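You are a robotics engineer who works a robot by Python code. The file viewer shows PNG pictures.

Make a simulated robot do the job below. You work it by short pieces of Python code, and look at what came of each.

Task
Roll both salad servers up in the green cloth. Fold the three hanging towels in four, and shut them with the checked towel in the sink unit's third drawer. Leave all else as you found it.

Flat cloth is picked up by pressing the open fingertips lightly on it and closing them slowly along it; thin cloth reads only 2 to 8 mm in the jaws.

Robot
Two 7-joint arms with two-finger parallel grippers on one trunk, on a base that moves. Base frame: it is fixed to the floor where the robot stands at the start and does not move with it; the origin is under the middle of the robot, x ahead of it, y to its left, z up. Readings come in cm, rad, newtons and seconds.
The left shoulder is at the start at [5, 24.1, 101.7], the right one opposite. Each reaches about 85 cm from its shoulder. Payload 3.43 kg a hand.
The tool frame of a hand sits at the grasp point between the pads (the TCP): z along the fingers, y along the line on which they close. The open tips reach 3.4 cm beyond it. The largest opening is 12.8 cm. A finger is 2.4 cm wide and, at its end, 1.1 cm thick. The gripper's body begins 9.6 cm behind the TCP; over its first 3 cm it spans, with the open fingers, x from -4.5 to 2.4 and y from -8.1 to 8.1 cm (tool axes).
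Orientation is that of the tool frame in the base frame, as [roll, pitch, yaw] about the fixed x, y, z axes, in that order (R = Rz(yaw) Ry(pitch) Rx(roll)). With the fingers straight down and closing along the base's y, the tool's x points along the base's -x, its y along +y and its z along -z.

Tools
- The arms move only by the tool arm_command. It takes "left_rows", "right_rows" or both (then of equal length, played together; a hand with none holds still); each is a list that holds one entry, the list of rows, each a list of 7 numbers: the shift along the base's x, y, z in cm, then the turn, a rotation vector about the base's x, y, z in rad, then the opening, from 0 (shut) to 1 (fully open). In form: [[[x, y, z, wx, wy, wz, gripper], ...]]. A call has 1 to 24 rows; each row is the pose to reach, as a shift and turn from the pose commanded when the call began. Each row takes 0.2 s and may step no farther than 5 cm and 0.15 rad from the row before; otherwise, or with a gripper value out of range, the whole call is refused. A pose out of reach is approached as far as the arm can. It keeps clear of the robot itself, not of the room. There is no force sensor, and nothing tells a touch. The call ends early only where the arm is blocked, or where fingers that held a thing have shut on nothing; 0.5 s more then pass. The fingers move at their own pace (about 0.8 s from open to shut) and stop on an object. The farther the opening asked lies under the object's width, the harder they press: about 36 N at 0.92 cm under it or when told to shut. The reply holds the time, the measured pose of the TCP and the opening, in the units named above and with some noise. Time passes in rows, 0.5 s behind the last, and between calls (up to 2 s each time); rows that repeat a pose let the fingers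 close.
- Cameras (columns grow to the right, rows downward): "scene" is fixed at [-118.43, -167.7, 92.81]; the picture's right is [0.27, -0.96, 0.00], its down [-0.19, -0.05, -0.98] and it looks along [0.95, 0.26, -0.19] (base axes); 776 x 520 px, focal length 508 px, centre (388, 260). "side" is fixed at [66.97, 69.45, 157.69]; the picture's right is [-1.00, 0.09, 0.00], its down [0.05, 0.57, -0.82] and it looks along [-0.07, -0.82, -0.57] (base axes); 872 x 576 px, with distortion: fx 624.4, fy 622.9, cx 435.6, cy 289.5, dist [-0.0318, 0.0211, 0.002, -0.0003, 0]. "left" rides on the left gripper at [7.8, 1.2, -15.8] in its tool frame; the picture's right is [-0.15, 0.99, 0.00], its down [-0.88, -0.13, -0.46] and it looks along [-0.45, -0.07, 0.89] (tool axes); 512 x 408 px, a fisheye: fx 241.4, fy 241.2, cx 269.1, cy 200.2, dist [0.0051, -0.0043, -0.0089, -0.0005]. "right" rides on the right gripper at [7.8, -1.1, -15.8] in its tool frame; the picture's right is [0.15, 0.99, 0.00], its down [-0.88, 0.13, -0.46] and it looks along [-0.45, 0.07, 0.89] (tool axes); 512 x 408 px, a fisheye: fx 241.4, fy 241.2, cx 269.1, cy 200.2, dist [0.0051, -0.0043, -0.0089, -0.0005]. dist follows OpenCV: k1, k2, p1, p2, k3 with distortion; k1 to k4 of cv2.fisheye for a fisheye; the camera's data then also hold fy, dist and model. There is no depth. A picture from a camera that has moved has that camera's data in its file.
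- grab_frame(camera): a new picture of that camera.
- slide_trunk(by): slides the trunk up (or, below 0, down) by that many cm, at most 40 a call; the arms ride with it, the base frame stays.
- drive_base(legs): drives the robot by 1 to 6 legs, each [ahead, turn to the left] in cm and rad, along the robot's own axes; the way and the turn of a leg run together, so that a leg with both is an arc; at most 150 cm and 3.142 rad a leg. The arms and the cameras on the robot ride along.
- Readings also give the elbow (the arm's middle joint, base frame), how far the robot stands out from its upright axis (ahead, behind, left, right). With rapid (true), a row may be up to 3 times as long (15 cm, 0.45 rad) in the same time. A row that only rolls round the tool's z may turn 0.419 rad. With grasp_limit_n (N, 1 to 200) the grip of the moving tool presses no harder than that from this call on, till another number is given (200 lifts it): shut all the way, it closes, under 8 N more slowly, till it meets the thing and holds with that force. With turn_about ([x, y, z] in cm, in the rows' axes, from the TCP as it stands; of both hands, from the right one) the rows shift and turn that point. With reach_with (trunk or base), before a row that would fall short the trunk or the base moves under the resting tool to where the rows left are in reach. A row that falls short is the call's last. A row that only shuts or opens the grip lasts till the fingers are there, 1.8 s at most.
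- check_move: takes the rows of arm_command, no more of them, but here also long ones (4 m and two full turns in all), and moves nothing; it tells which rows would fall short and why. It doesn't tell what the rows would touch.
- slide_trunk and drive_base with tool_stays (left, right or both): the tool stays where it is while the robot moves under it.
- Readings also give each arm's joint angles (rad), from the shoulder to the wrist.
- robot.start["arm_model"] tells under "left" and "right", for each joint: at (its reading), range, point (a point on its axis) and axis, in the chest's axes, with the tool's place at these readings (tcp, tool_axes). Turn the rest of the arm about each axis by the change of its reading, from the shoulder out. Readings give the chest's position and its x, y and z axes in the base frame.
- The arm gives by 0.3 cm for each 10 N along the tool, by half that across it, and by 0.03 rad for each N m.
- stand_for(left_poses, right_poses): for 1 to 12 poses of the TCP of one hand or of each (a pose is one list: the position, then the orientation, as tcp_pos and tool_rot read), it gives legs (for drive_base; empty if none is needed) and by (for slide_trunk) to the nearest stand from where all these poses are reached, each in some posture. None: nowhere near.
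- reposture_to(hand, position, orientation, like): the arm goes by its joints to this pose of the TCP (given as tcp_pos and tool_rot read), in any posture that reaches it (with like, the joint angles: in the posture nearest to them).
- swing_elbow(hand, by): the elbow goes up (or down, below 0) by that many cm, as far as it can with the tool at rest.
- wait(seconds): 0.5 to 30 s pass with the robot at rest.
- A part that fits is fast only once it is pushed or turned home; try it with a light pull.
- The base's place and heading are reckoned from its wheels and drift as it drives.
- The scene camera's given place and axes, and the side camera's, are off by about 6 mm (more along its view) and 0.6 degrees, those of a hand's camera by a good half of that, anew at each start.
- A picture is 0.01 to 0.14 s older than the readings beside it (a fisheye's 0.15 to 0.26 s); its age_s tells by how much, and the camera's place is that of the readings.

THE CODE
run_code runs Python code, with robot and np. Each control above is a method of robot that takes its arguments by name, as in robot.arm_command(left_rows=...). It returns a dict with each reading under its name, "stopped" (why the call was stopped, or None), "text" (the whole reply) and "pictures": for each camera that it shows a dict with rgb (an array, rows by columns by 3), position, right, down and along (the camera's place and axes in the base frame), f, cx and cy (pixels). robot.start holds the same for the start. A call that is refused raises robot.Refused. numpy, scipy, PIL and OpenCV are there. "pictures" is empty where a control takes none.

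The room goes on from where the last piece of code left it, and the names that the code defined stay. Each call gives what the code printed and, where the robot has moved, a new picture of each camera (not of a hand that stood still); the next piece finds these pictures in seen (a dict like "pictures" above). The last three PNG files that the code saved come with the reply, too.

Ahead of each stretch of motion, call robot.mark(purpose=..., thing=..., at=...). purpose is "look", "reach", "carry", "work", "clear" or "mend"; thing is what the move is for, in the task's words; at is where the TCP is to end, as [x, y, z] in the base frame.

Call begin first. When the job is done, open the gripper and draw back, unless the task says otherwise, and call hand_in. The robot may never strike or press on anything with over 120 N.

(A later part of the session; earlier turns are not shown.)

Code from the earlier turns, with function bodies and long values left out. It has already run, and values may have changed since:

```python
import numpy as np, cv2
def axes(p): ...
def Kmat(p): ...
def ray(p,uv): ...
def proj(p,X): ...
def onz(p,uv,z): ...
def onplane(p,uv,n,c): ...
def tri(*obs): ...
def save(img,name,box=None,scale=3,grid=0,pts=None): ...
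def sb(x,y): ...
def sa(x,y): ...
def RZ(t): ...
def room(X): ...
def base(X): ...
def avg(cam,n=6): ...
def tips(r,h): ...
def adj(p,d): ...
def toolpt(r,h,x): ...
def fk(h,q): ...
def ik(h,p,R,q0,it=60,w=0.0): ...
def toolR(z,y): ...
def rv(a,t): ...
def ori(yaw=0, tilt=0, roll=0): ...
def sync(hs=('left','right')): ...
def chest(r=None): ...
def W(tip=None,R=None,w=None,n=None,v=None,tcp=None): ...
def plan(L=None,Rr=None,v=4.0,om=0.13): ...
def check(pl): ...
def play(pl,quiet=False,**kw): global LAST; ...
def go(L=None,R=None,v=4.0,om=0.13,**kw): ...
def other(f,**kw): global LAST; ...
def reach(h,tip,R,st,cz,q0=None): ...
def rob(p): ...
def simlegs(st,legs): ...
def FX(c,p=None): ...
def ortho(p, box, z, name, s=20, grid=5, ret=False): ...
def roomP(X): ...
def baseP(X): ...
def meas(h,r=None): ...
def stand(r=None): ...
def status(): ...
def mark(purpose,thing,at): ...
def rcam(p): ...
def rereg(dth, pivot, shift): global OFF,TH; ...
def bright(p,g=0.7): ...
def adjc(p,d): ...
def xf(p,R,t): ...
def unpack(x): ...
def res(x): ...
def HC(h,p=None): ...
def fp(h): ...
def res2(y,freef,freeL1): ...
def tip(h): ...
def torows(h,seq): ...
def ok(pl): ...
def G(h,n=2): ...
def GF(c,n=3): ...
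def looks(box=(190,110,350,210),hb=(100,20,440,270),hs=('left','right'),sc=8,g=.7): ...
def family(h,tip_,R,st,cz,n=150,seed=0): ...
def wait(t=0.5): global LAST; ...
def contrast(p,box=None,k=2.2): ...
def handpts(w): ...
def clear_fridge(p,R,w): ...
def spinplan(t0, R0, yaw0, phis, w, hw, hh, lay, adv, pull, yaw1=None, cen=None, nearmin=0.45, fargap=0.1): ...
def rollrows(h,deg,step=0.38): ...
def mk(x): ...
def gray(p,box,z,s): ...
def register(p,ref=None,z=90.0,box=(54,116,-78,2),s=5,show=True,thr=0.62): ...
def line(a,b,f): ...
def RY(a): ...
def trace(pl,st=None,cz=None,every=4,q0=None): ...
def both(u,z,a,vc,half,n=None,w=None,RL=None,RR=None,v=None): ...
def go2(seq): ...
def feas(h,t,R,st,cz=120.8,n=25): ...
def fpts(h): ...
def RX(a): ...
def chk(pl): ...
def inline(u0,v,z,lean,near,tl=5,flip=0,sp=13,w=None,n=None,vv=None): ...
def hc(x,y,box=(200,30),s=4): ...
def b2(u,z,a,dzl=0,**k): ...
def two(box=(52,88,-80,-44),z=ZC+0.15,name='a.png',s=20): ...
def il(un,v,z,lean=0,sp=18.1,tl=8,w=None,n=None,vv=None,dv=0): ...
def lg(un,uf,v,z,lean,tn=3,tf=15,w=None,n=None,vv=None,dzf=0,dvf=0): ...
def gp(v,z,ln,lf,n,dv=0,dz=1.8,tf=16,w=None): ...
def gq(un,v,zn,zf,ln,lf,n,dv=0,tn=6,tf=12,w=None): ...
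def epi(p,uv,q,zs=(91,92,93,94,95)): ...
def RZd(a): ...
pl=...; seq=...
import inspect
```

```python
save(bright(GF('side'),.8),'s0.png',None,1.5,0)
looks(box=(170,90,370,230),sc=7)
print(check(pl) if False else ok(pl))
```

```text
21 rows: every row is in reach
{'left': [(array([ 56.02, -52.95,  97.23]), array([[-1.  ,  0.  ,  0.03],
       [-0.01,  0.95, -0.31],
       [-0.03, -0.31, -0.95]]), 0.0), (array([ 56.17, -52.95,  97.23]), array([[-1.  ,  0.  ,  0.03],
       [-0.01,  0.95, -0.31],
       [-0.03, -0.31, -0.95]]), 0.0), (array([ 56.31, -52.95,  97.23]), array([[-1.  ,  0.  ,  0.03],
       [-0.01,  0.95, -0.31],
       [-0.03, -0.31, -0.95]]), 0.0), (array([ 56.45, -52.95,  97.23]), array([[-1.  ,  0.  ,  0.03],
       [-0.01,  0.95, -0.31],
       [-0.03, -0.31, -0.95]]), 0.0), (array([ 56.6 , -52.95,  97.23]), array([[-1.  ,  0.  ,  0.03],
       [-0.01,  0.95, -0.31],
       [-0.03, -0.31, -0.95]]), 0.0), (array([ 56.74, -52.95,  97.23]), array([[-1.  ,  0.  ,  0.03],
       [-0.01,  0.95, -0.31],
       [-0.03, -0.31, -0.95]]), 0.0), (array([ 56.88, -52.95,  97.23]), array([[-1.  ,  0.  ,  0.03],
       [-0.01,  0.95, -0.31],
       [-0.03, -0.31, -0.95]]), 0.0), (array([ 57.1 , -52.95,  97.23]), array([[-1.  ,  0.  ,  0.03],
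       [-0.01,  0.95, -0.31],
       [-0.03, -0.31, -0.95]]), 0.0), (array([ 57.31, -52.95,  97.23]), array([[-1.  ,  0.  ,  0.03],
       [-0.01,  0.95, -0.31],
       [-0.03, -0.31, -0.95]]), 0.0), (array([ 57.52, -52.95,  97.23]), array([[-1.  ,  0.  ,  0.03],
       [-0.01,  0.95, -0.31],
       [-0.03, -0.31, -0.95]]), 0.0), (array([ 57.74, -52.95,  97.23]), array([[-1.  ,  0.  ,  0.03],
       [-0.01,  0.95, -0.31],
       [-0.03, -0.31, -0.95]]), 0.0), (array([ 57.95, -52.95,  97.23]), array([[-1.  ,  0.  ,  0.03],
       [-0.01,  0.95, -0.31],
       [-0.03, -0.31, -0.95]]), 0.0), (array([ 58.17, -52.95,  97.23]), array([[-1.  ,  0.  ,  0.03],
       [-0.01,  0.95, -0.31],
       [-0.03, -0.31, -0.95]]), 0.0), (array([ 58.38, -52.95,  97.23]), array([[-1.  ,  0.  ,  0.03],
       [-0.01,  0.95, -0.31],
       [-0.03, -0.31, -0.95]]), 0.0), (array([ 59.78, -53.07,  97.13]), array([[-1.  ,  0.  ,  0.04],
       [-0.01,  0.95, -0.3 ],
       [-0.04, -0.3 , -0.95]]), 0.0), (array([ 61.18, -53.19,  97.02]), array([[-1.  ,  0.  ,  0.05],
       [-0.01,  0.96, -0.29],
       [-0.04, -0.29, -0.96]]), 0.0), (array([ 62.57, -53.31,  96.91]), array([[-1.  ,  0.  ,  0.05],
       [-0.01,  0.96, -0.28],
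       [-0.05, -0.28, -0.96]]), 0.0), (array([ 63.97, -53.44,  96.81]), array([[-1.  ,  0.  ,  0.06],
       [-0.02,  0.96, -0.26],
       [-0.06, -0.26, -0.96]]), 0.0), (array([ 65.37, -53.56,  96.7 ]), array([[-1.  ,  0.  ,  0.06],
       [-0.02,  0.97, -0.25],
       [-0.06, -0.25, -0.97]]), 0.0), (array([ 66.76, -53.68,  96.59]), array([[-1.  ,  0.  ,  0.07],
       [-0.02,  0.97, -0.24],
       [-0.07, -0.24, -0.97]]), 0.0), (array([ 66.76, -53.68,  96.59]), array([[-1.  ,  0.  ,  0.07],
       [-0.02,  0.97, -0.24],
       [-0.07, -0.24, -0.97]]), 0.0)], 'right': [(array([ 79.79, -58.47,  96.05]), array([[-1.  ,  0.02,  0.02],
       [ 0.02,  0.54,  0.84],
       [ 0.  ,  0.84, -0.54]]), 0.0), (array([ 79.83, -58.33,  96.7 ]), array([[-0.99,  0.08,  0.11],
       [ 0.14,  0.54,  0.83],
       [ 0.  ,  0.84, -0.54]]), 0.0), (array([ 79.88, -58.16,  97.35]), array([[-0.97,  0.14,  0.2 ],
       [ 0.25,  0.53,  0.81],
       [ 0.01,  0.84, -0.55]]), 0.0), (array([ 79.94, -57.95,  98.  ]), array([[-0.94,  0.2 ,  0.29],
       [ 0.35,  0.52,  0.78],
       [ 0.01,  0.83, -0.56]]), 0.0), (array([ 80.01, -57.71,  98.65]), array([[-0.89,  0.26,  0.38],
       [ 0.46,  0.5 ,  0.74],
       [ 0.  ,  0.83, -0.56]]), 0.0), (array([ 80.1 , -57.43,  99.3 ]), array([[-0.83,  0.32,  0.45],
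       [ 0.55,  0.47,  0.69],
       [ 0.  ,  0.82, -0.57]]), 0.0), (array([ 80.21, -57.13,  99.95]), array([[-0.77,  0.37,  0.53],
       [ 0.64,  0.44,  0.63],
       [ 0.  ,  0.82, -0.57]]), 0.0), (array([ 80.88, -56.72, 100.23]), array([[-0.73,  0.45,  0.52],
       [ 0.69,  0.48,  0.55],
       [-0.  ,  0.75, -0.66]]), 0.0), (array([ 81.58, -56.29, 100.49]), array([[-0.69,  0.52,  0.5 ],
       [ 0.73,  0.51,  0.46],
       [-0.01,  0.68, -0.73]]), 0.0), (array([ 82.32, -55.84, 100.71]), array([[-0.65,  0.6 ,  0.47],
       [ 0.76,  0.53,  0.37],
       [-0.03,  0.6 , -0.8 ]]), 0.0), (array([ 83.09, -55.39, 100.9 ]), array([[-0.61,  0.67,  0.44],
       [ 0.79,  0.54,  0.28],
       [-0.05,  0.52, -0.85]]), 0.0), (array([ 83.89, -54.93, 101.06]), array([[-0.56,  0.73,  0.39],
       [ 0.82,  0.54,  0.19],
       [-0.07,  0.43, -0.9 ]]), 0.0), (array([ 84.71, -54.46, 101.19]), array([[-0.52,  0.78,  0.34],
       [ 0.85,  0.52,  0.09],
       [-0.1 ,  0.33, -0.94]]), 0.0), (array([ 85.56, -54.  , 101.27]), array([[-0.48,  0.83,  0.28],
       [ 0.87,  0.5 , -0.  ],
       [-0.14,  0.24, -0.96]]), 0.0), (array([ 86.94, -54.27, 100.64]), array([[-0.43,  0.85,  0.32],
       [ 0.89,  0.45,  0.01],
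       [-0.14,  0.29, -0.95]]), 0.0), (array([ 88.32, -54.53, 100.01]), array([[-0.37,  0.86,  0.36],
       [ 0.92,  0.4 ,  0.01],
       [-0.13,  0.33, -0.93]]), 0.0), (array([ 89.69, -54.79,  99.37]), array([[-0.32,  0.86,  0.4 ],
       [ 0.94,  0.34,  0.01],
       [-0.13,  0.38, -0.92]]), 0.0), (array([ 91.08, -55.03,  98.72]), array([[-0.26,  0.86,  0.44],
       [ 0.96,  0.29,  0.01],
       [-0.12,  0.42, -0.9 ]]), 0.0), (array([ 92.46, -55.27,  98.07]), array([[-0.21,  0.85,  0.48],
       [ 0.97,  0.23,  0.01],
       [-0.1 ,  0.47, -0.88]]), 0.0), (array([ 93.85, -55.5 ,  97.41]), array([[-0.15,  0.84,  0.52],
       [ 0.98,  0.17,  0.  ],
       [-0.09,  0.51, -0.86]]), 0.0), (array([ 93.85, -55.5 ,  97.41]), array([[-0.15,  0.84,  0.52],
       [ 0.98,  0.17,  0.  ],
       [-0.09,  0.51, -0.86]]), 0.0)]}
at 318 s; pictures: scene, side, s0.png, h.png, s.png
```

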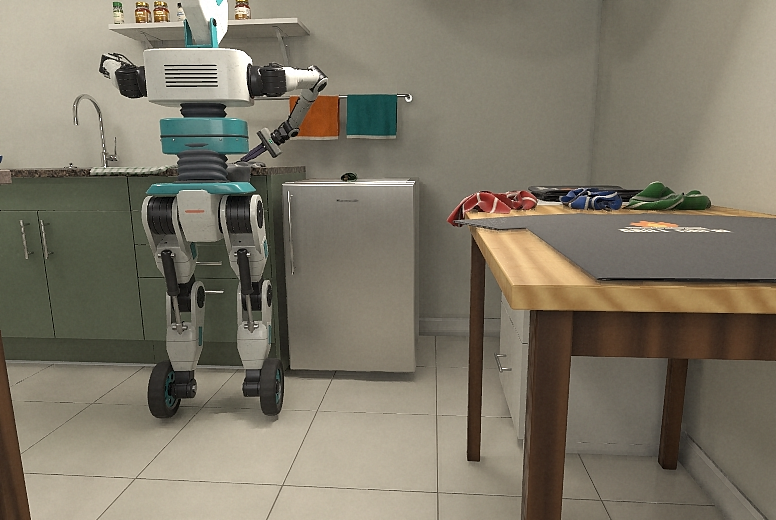

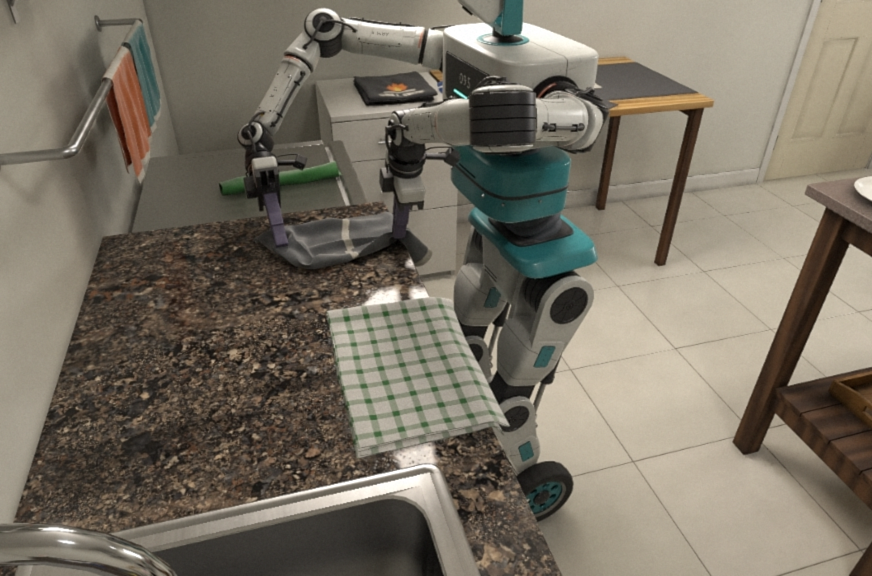

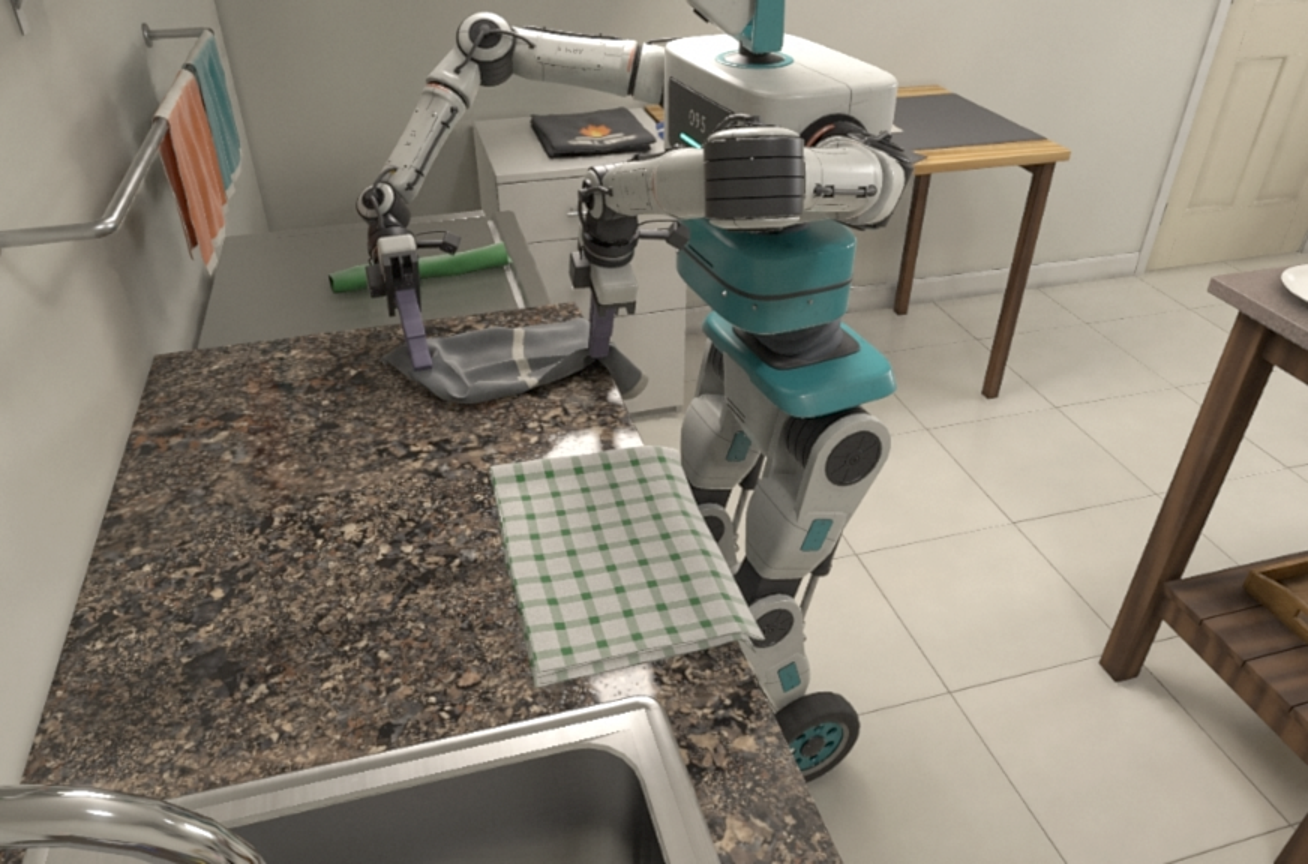

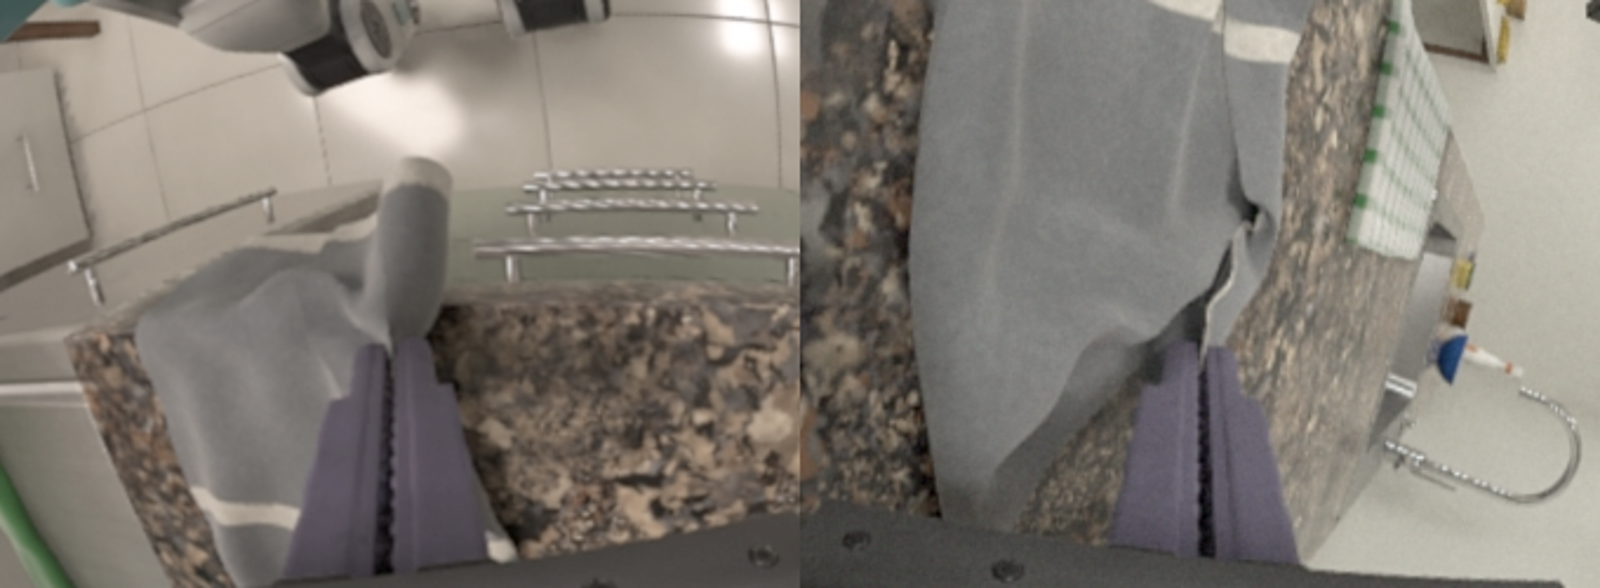

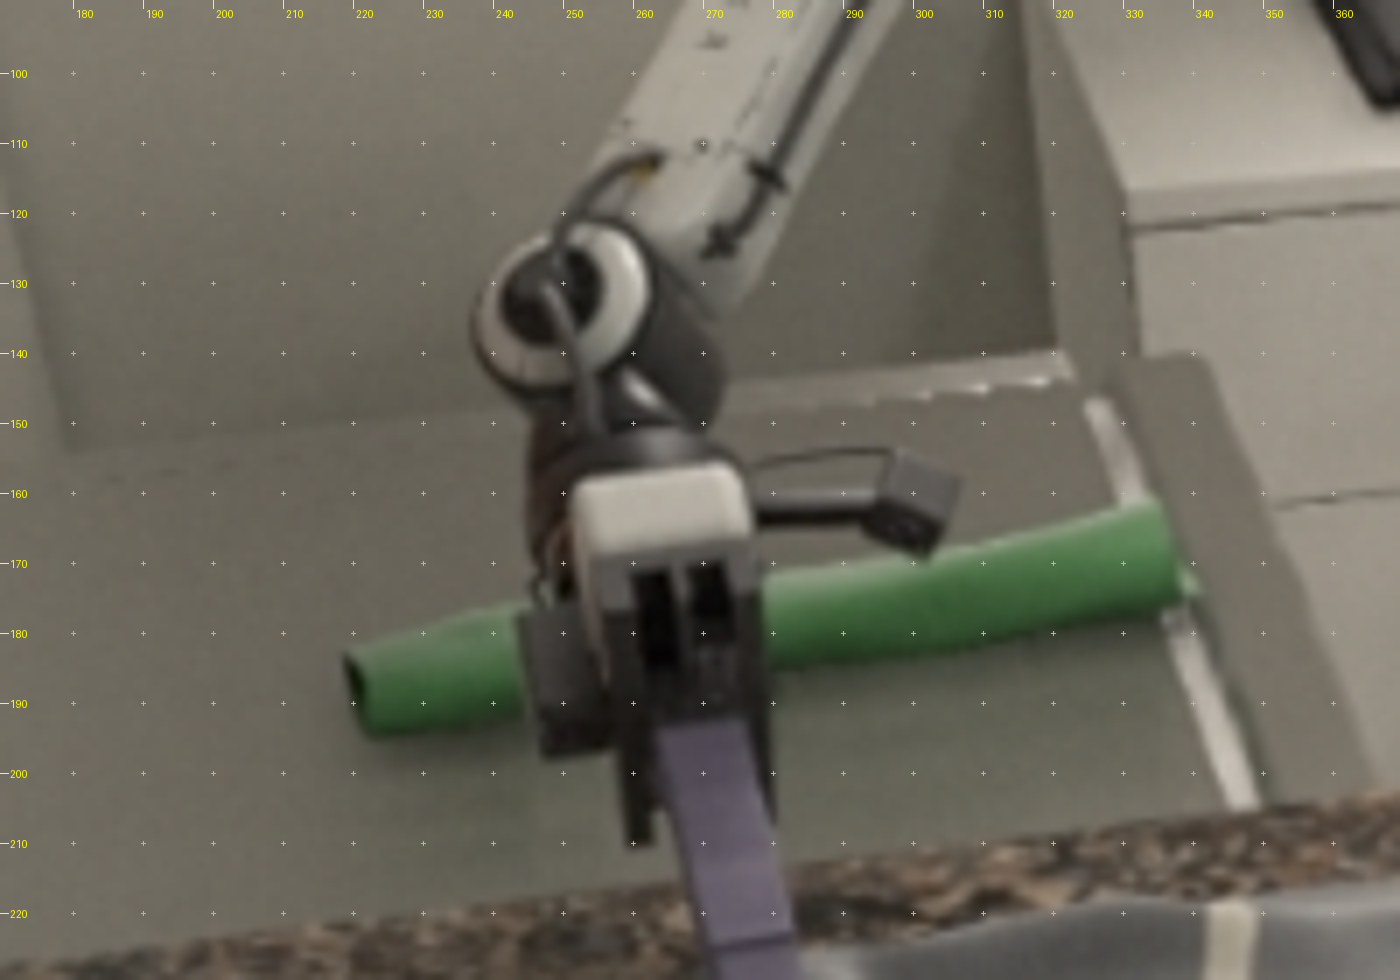

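```python
mark('mend','grey towel',(67,-54.5,96.6))
r=play(pl)
save(bright(GF('side'),.8),'s.png',(220,170,460,310),6,10)
looks(box=None)
```

```text
left tip [ 67.08 -54.51  93.29] err [ 0.08  0.   -0.01] rot err [-0.005, -0.0, -0.003] w 0.22 q [ 1.88  0.48 -1.99  1.89  1.8  -0.98  1.18] elbow [ 53. -22. 129.]
right tip [ 95.62 -55.48  94.49] err [ 0.02 -0.01 -0.01] rot err [0.006, -0.002, 0.005] w 0.19 q [ 1.7  -0.05 -1.99  0.87  1.44 -1.06  2.55] elbow [ 64. -79. 124.]
t 322.3 stand [25.619, -62.76, 0.125] chest z 120.85 out [72.0, 28.0, 43.0, 30.0] stopped None
at 323 s; pictures: scene, right, left, side, s.png, h.png
```

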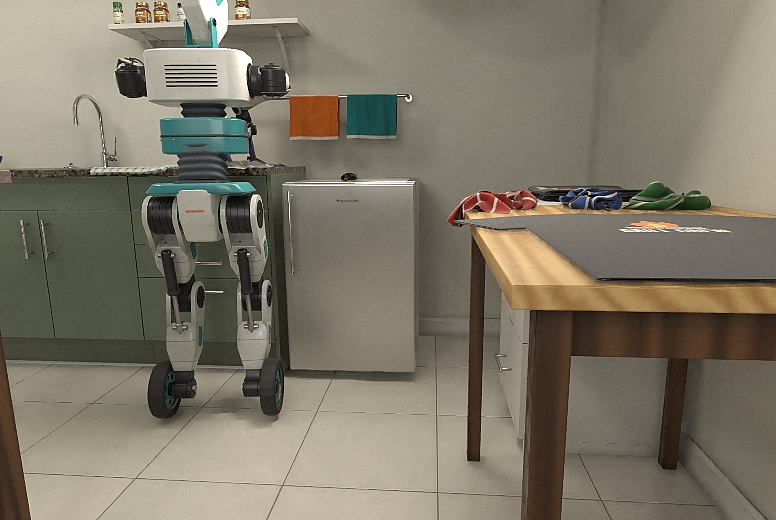

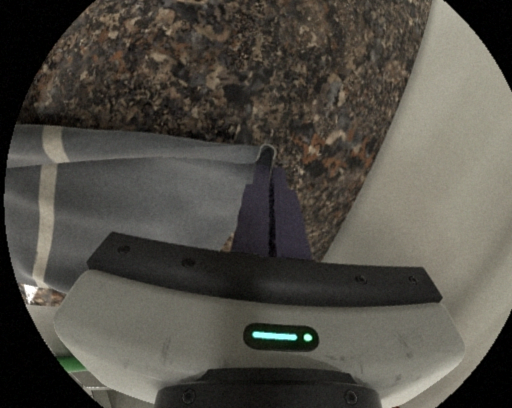

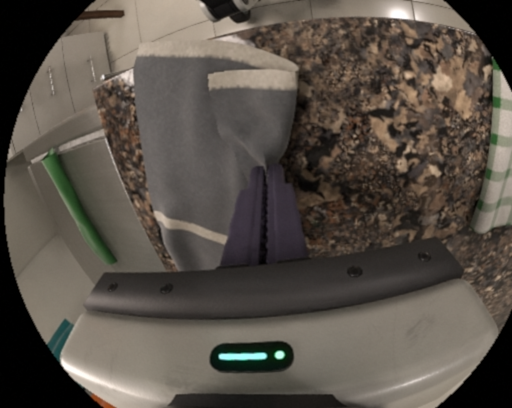

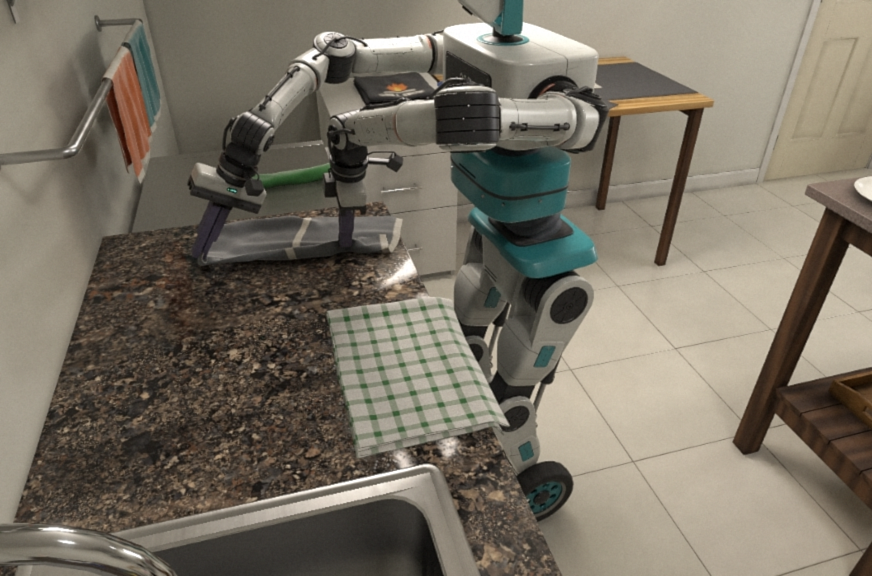

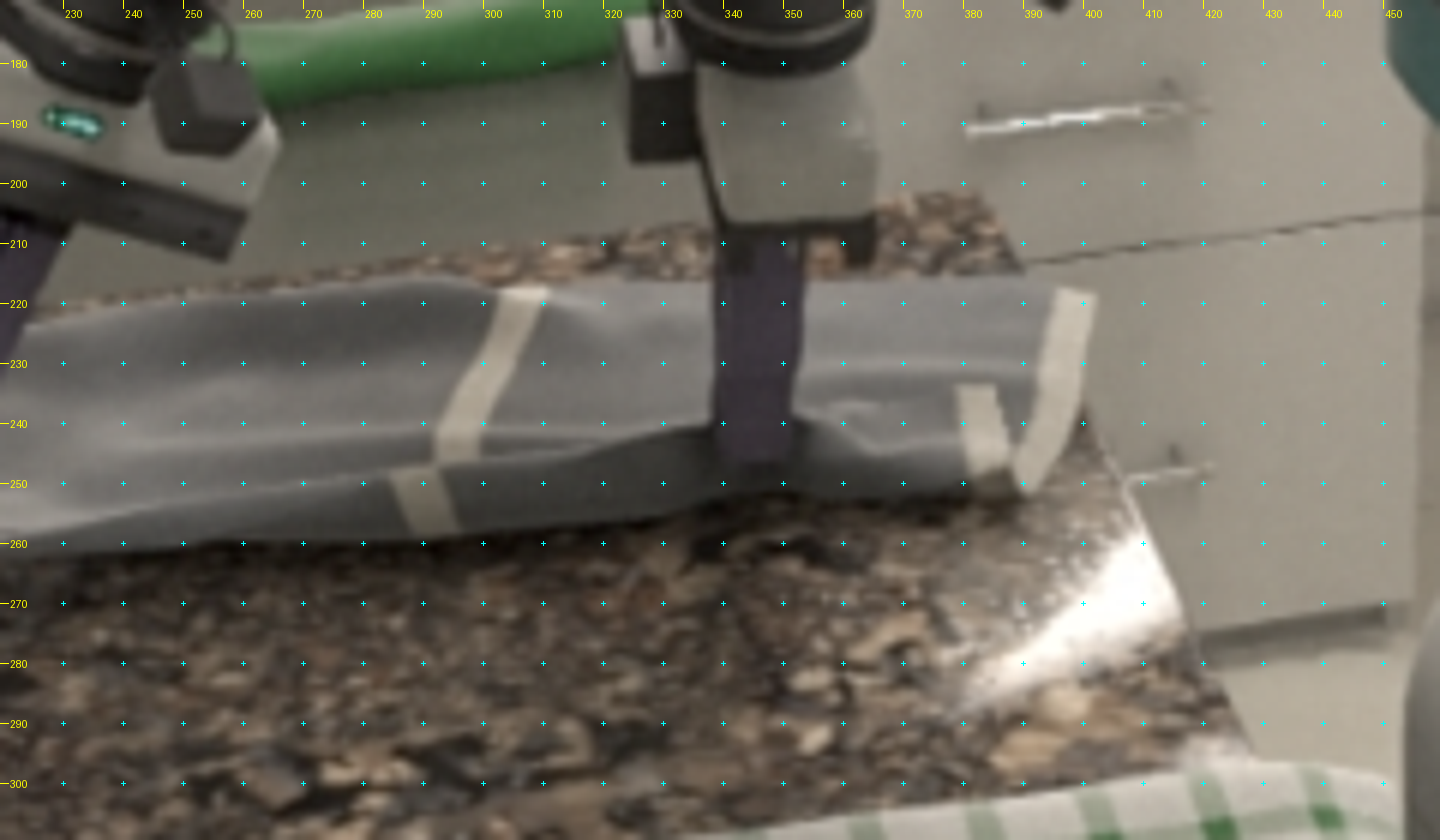

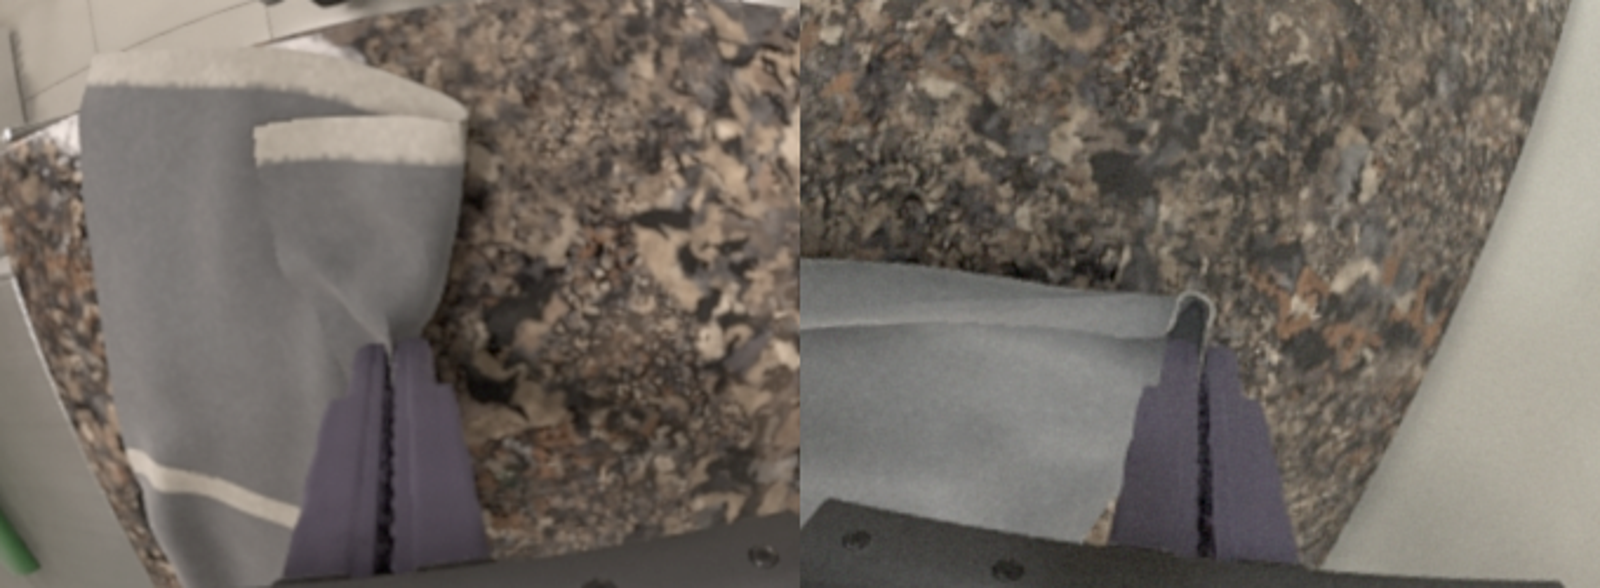

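```python
pL=G('left',4); pR=G('right',4); pS=GF('side',4)
ortho(pL,(48,80,-78,-46),91.4,'a.png',s=30)
ortho(pS,(48,100,-80,-44),91.4,'b.png',s=20)
save(bright(pL,.7),'c.png',(120,20,320,180),7,10)
```

```text
at 323 s; pictures: a.png, b.png, c.png
```

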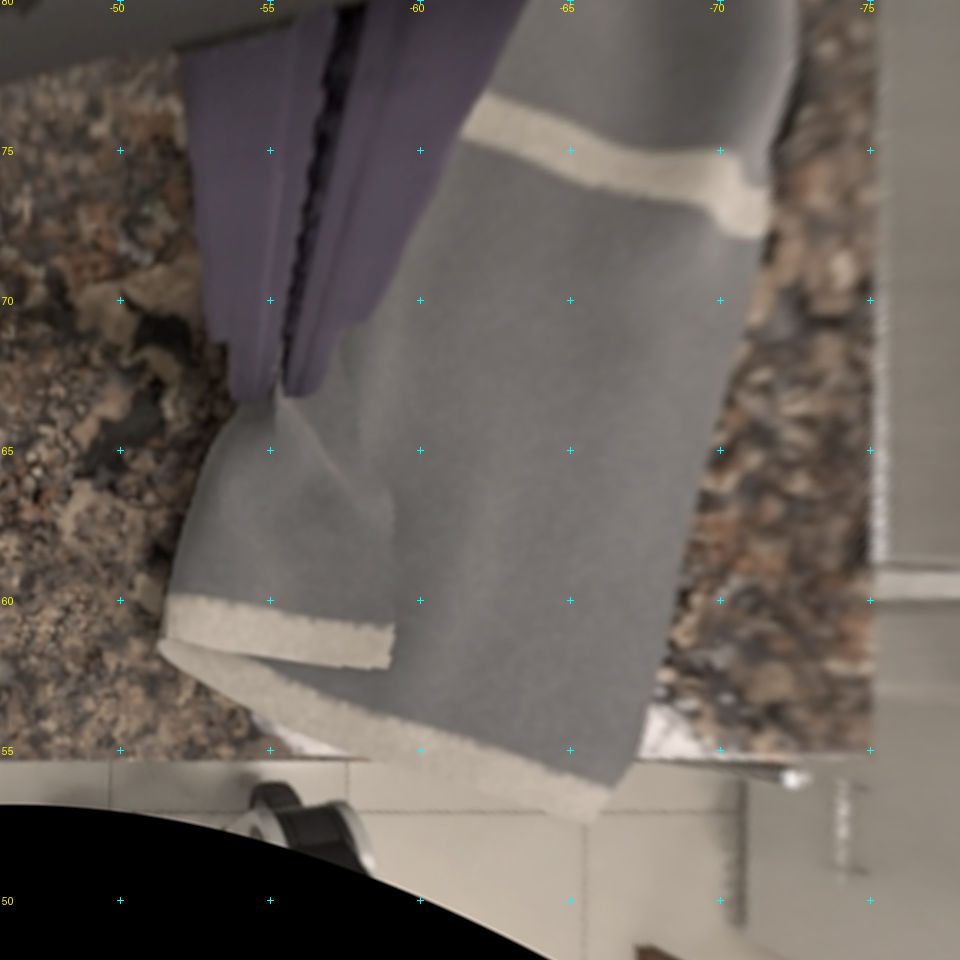

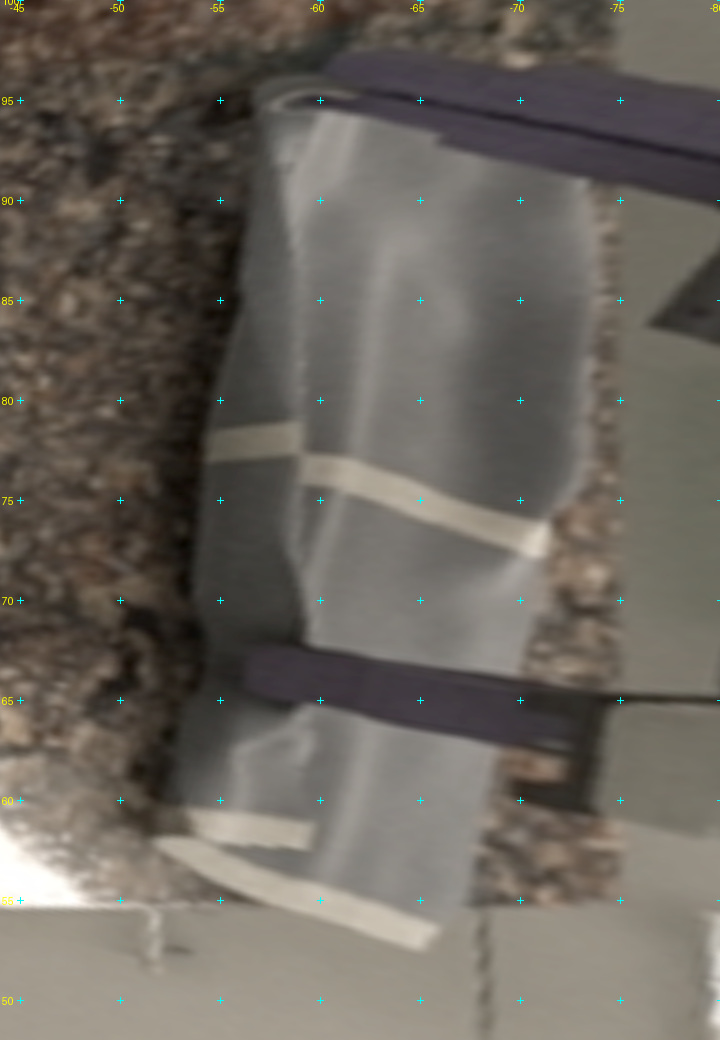

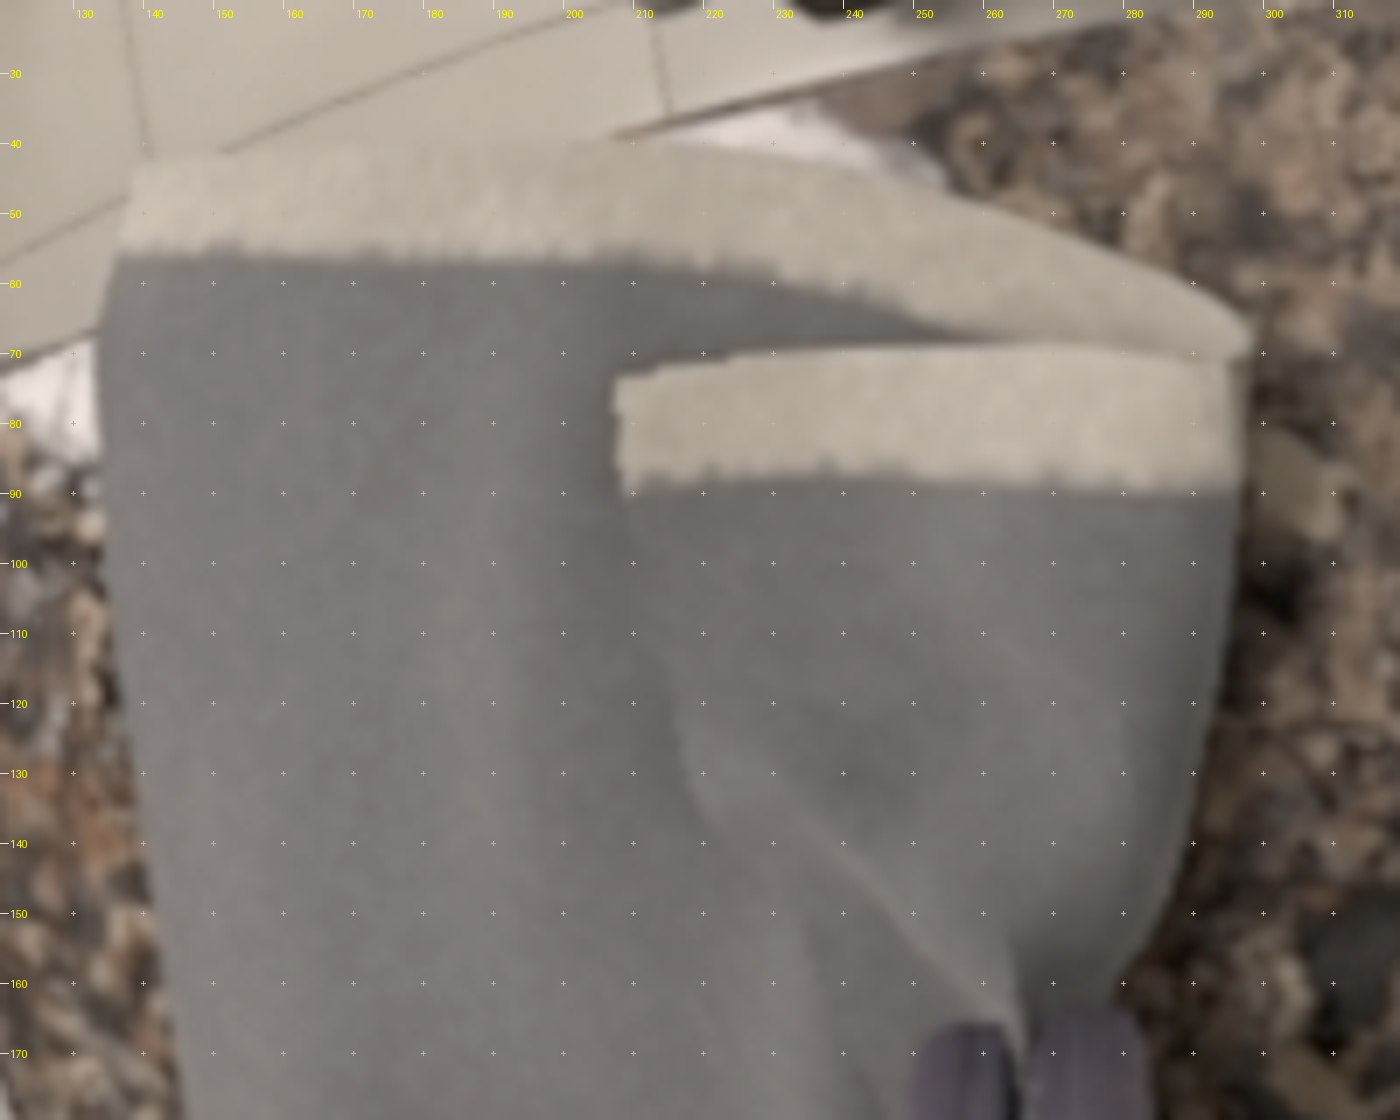

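```python
pl=plan([W((67,-54.7,92.1),RX(-8)@ori(0,4),n=2),W(w=3.4,n=3),W((66,-55,95),ori(0,3),n=2),W((59.6,-56.2,94.6),ori(0,1),n=3),W(n=1)],None)
check(pl)
mark('mend','grey towel',(59.6,-56.2,98))
r=play(pl)
pL=G('left',4); pS=GF('side',4)
ortho(pL,(48,72,-70,-46),91.4,'a.png',s=36)
save(bright(pS,.8),'s.png',(190,190,430,290),6,10)
```

```text
11 rows: every row is in reach
left tip [ 59.6  -56.15  94.58] err [-0.01  0.05 -0.02] rot err [0.0, -0.004, 0.0] w 3.41 q [ 2.01  0.25 -1.97  2.    1.85 -1.16  1.48] elbow [ 54. -29. 133.]
right tip [ 95.63 -55.51  94.46] err [ 0.02 -0.03 -0.04] rot err [0.004, -0.003, 0.007] w 0.19 q [ 1.7  -0.05 -1.99  0.87  1.44 -1.06  2.55] elbow [ 63. -79. 124.]
t 325.6 stand [25.619, -62.76, 0.125] chest z 120.77 out [72.0, 28.0, 36.0, 30.0] stopped None
at 326 s; pictures: scene, left, side, a.png, s.png
```

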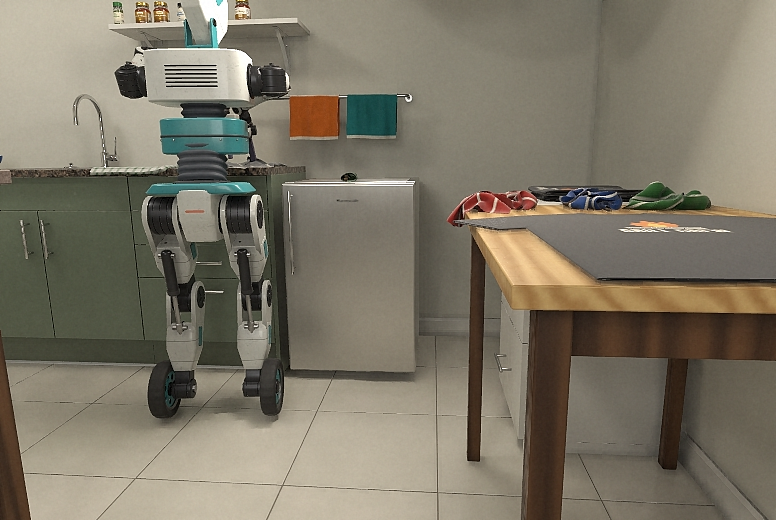

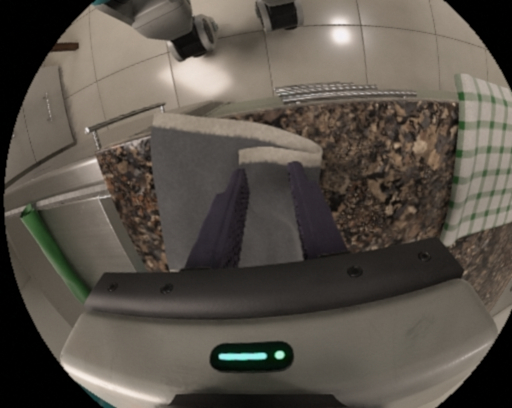

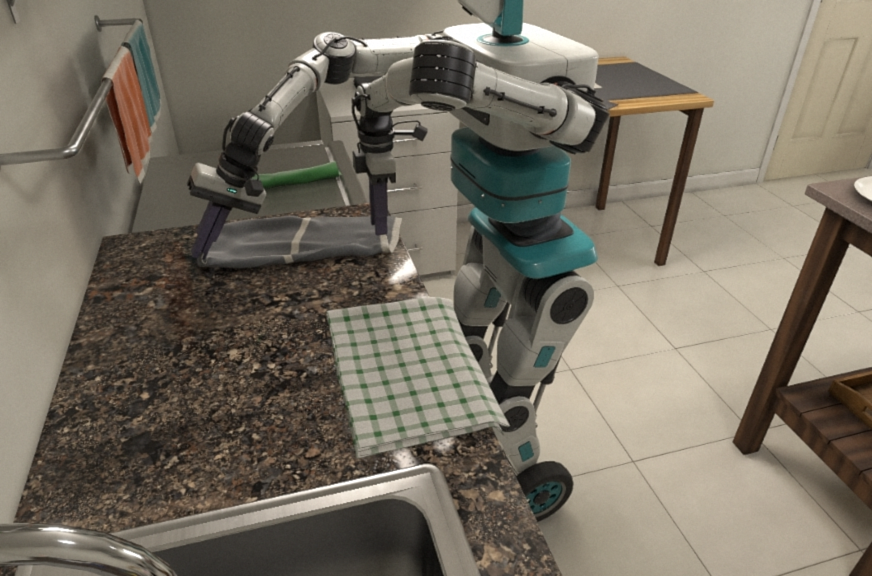

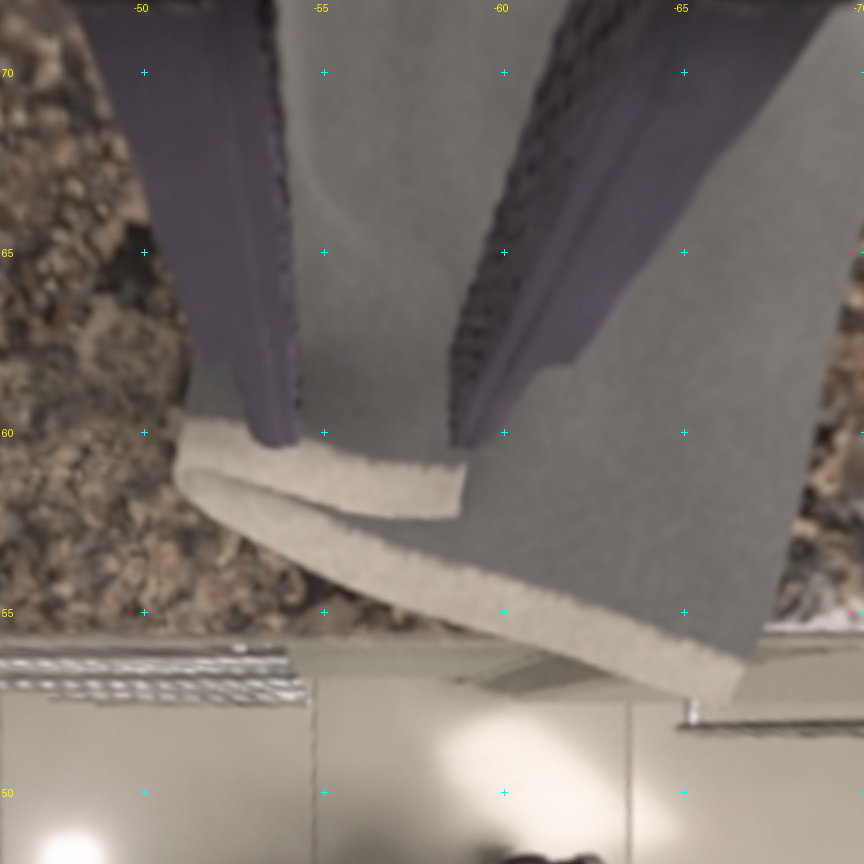

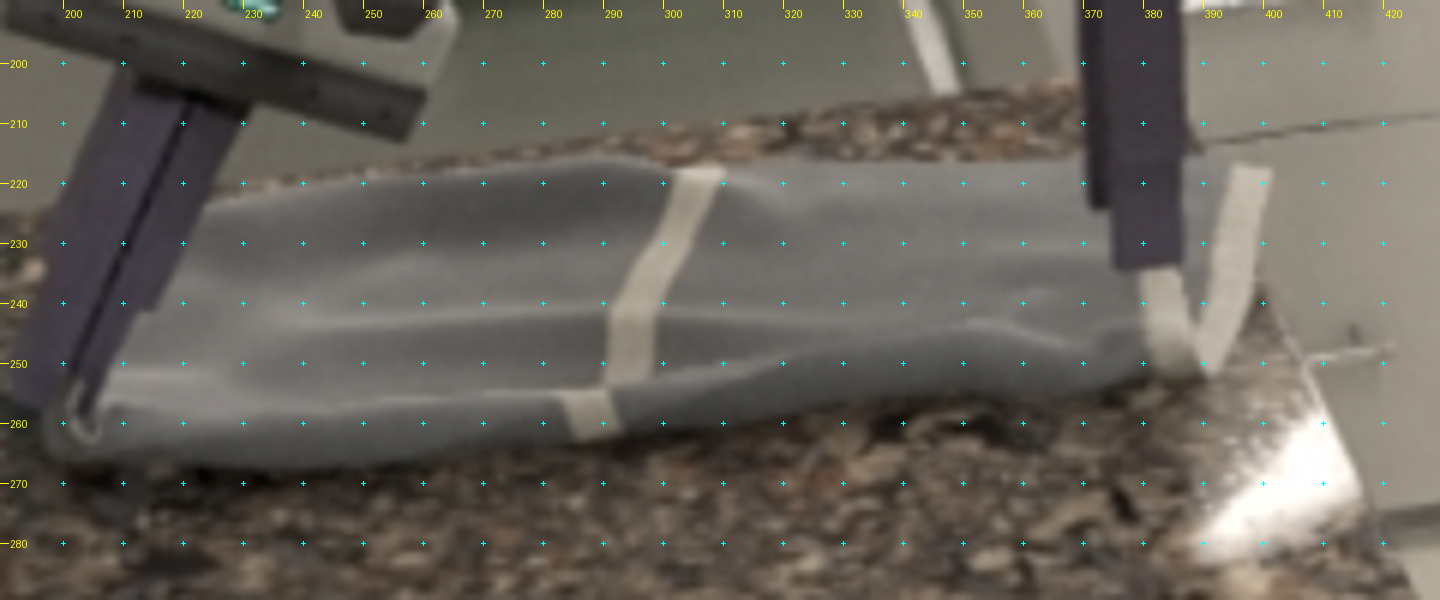

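```python
pl=plan([W((59.5,-56.0,91.9),ori(0,1),n=2),W((59.5,-56.0,90.92),n=2),W(n=1)],None)
mark('mend','grey towel',(59.5,-56,94.4))
r=play(pl)
e=tip('left')[2]-90.92 if not isinstance(tip('left'),tuple) else None
print(tip('left'))
pl=plan([W(w=0,n=8),W(n=1)],None)
r=play(pl)
pL=G('left',3)
save(bright(pL,.7),'c.png',(170,70,370,230),6,0)
```

```text
left tip [ 59.48 -55.97  91.25] err [-0.02  0.03  0.33] rot err [0.002, -0.002, 0.001] w 3.43 q [ 1.96  0.22 -2.03  2.    1.77 -1.09  1.51] elbow [ 55. -29. 132.]
right tip [ 95.58 -55.5   94.5 ] err [-0.03 -0.02 -0.  ] rot err [0.004, -0.003, 0.007] w 0.19 q [ 1.69 -0.05 -1.99  0.87  1.44 -1.06  2.55] elbow [ 64. -79. 124.]
t 326.8 stand [25.619, -62.76, 0.125] chest z 120.89 out [72.0, 28.0, 36.0, 30.0] stopped None
[ 59.5  -56.    90.92]
left tip [ 59.54 -56.02  91.26] err [ 0.04 -0.03  0.34] rot err [0.004, -0.002, 0.0] w 0.24 q [ 1.96  0.22 -2.03  1.99  1.77 -1.1   1.51] elbow [ 55. -29. 132.]
right tip [ 95.59 -55.51  94.5 ] err [-0.02 -0.03 -0.  ] rot err [0.004, -0.003, 0.007] w 0.19 q [ 1.69 -0.05 -1.99  0.87  1.44 -1.06  2.55] elbow [ 64. -79. 124.]
t 330.6 stand [25.619, -62.76, 0.125] chest z 120.87 out [72.0, 28.0, 36.0, 30.0] stopped None
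at 331 s; pictures: scene, left, side, c.png
```

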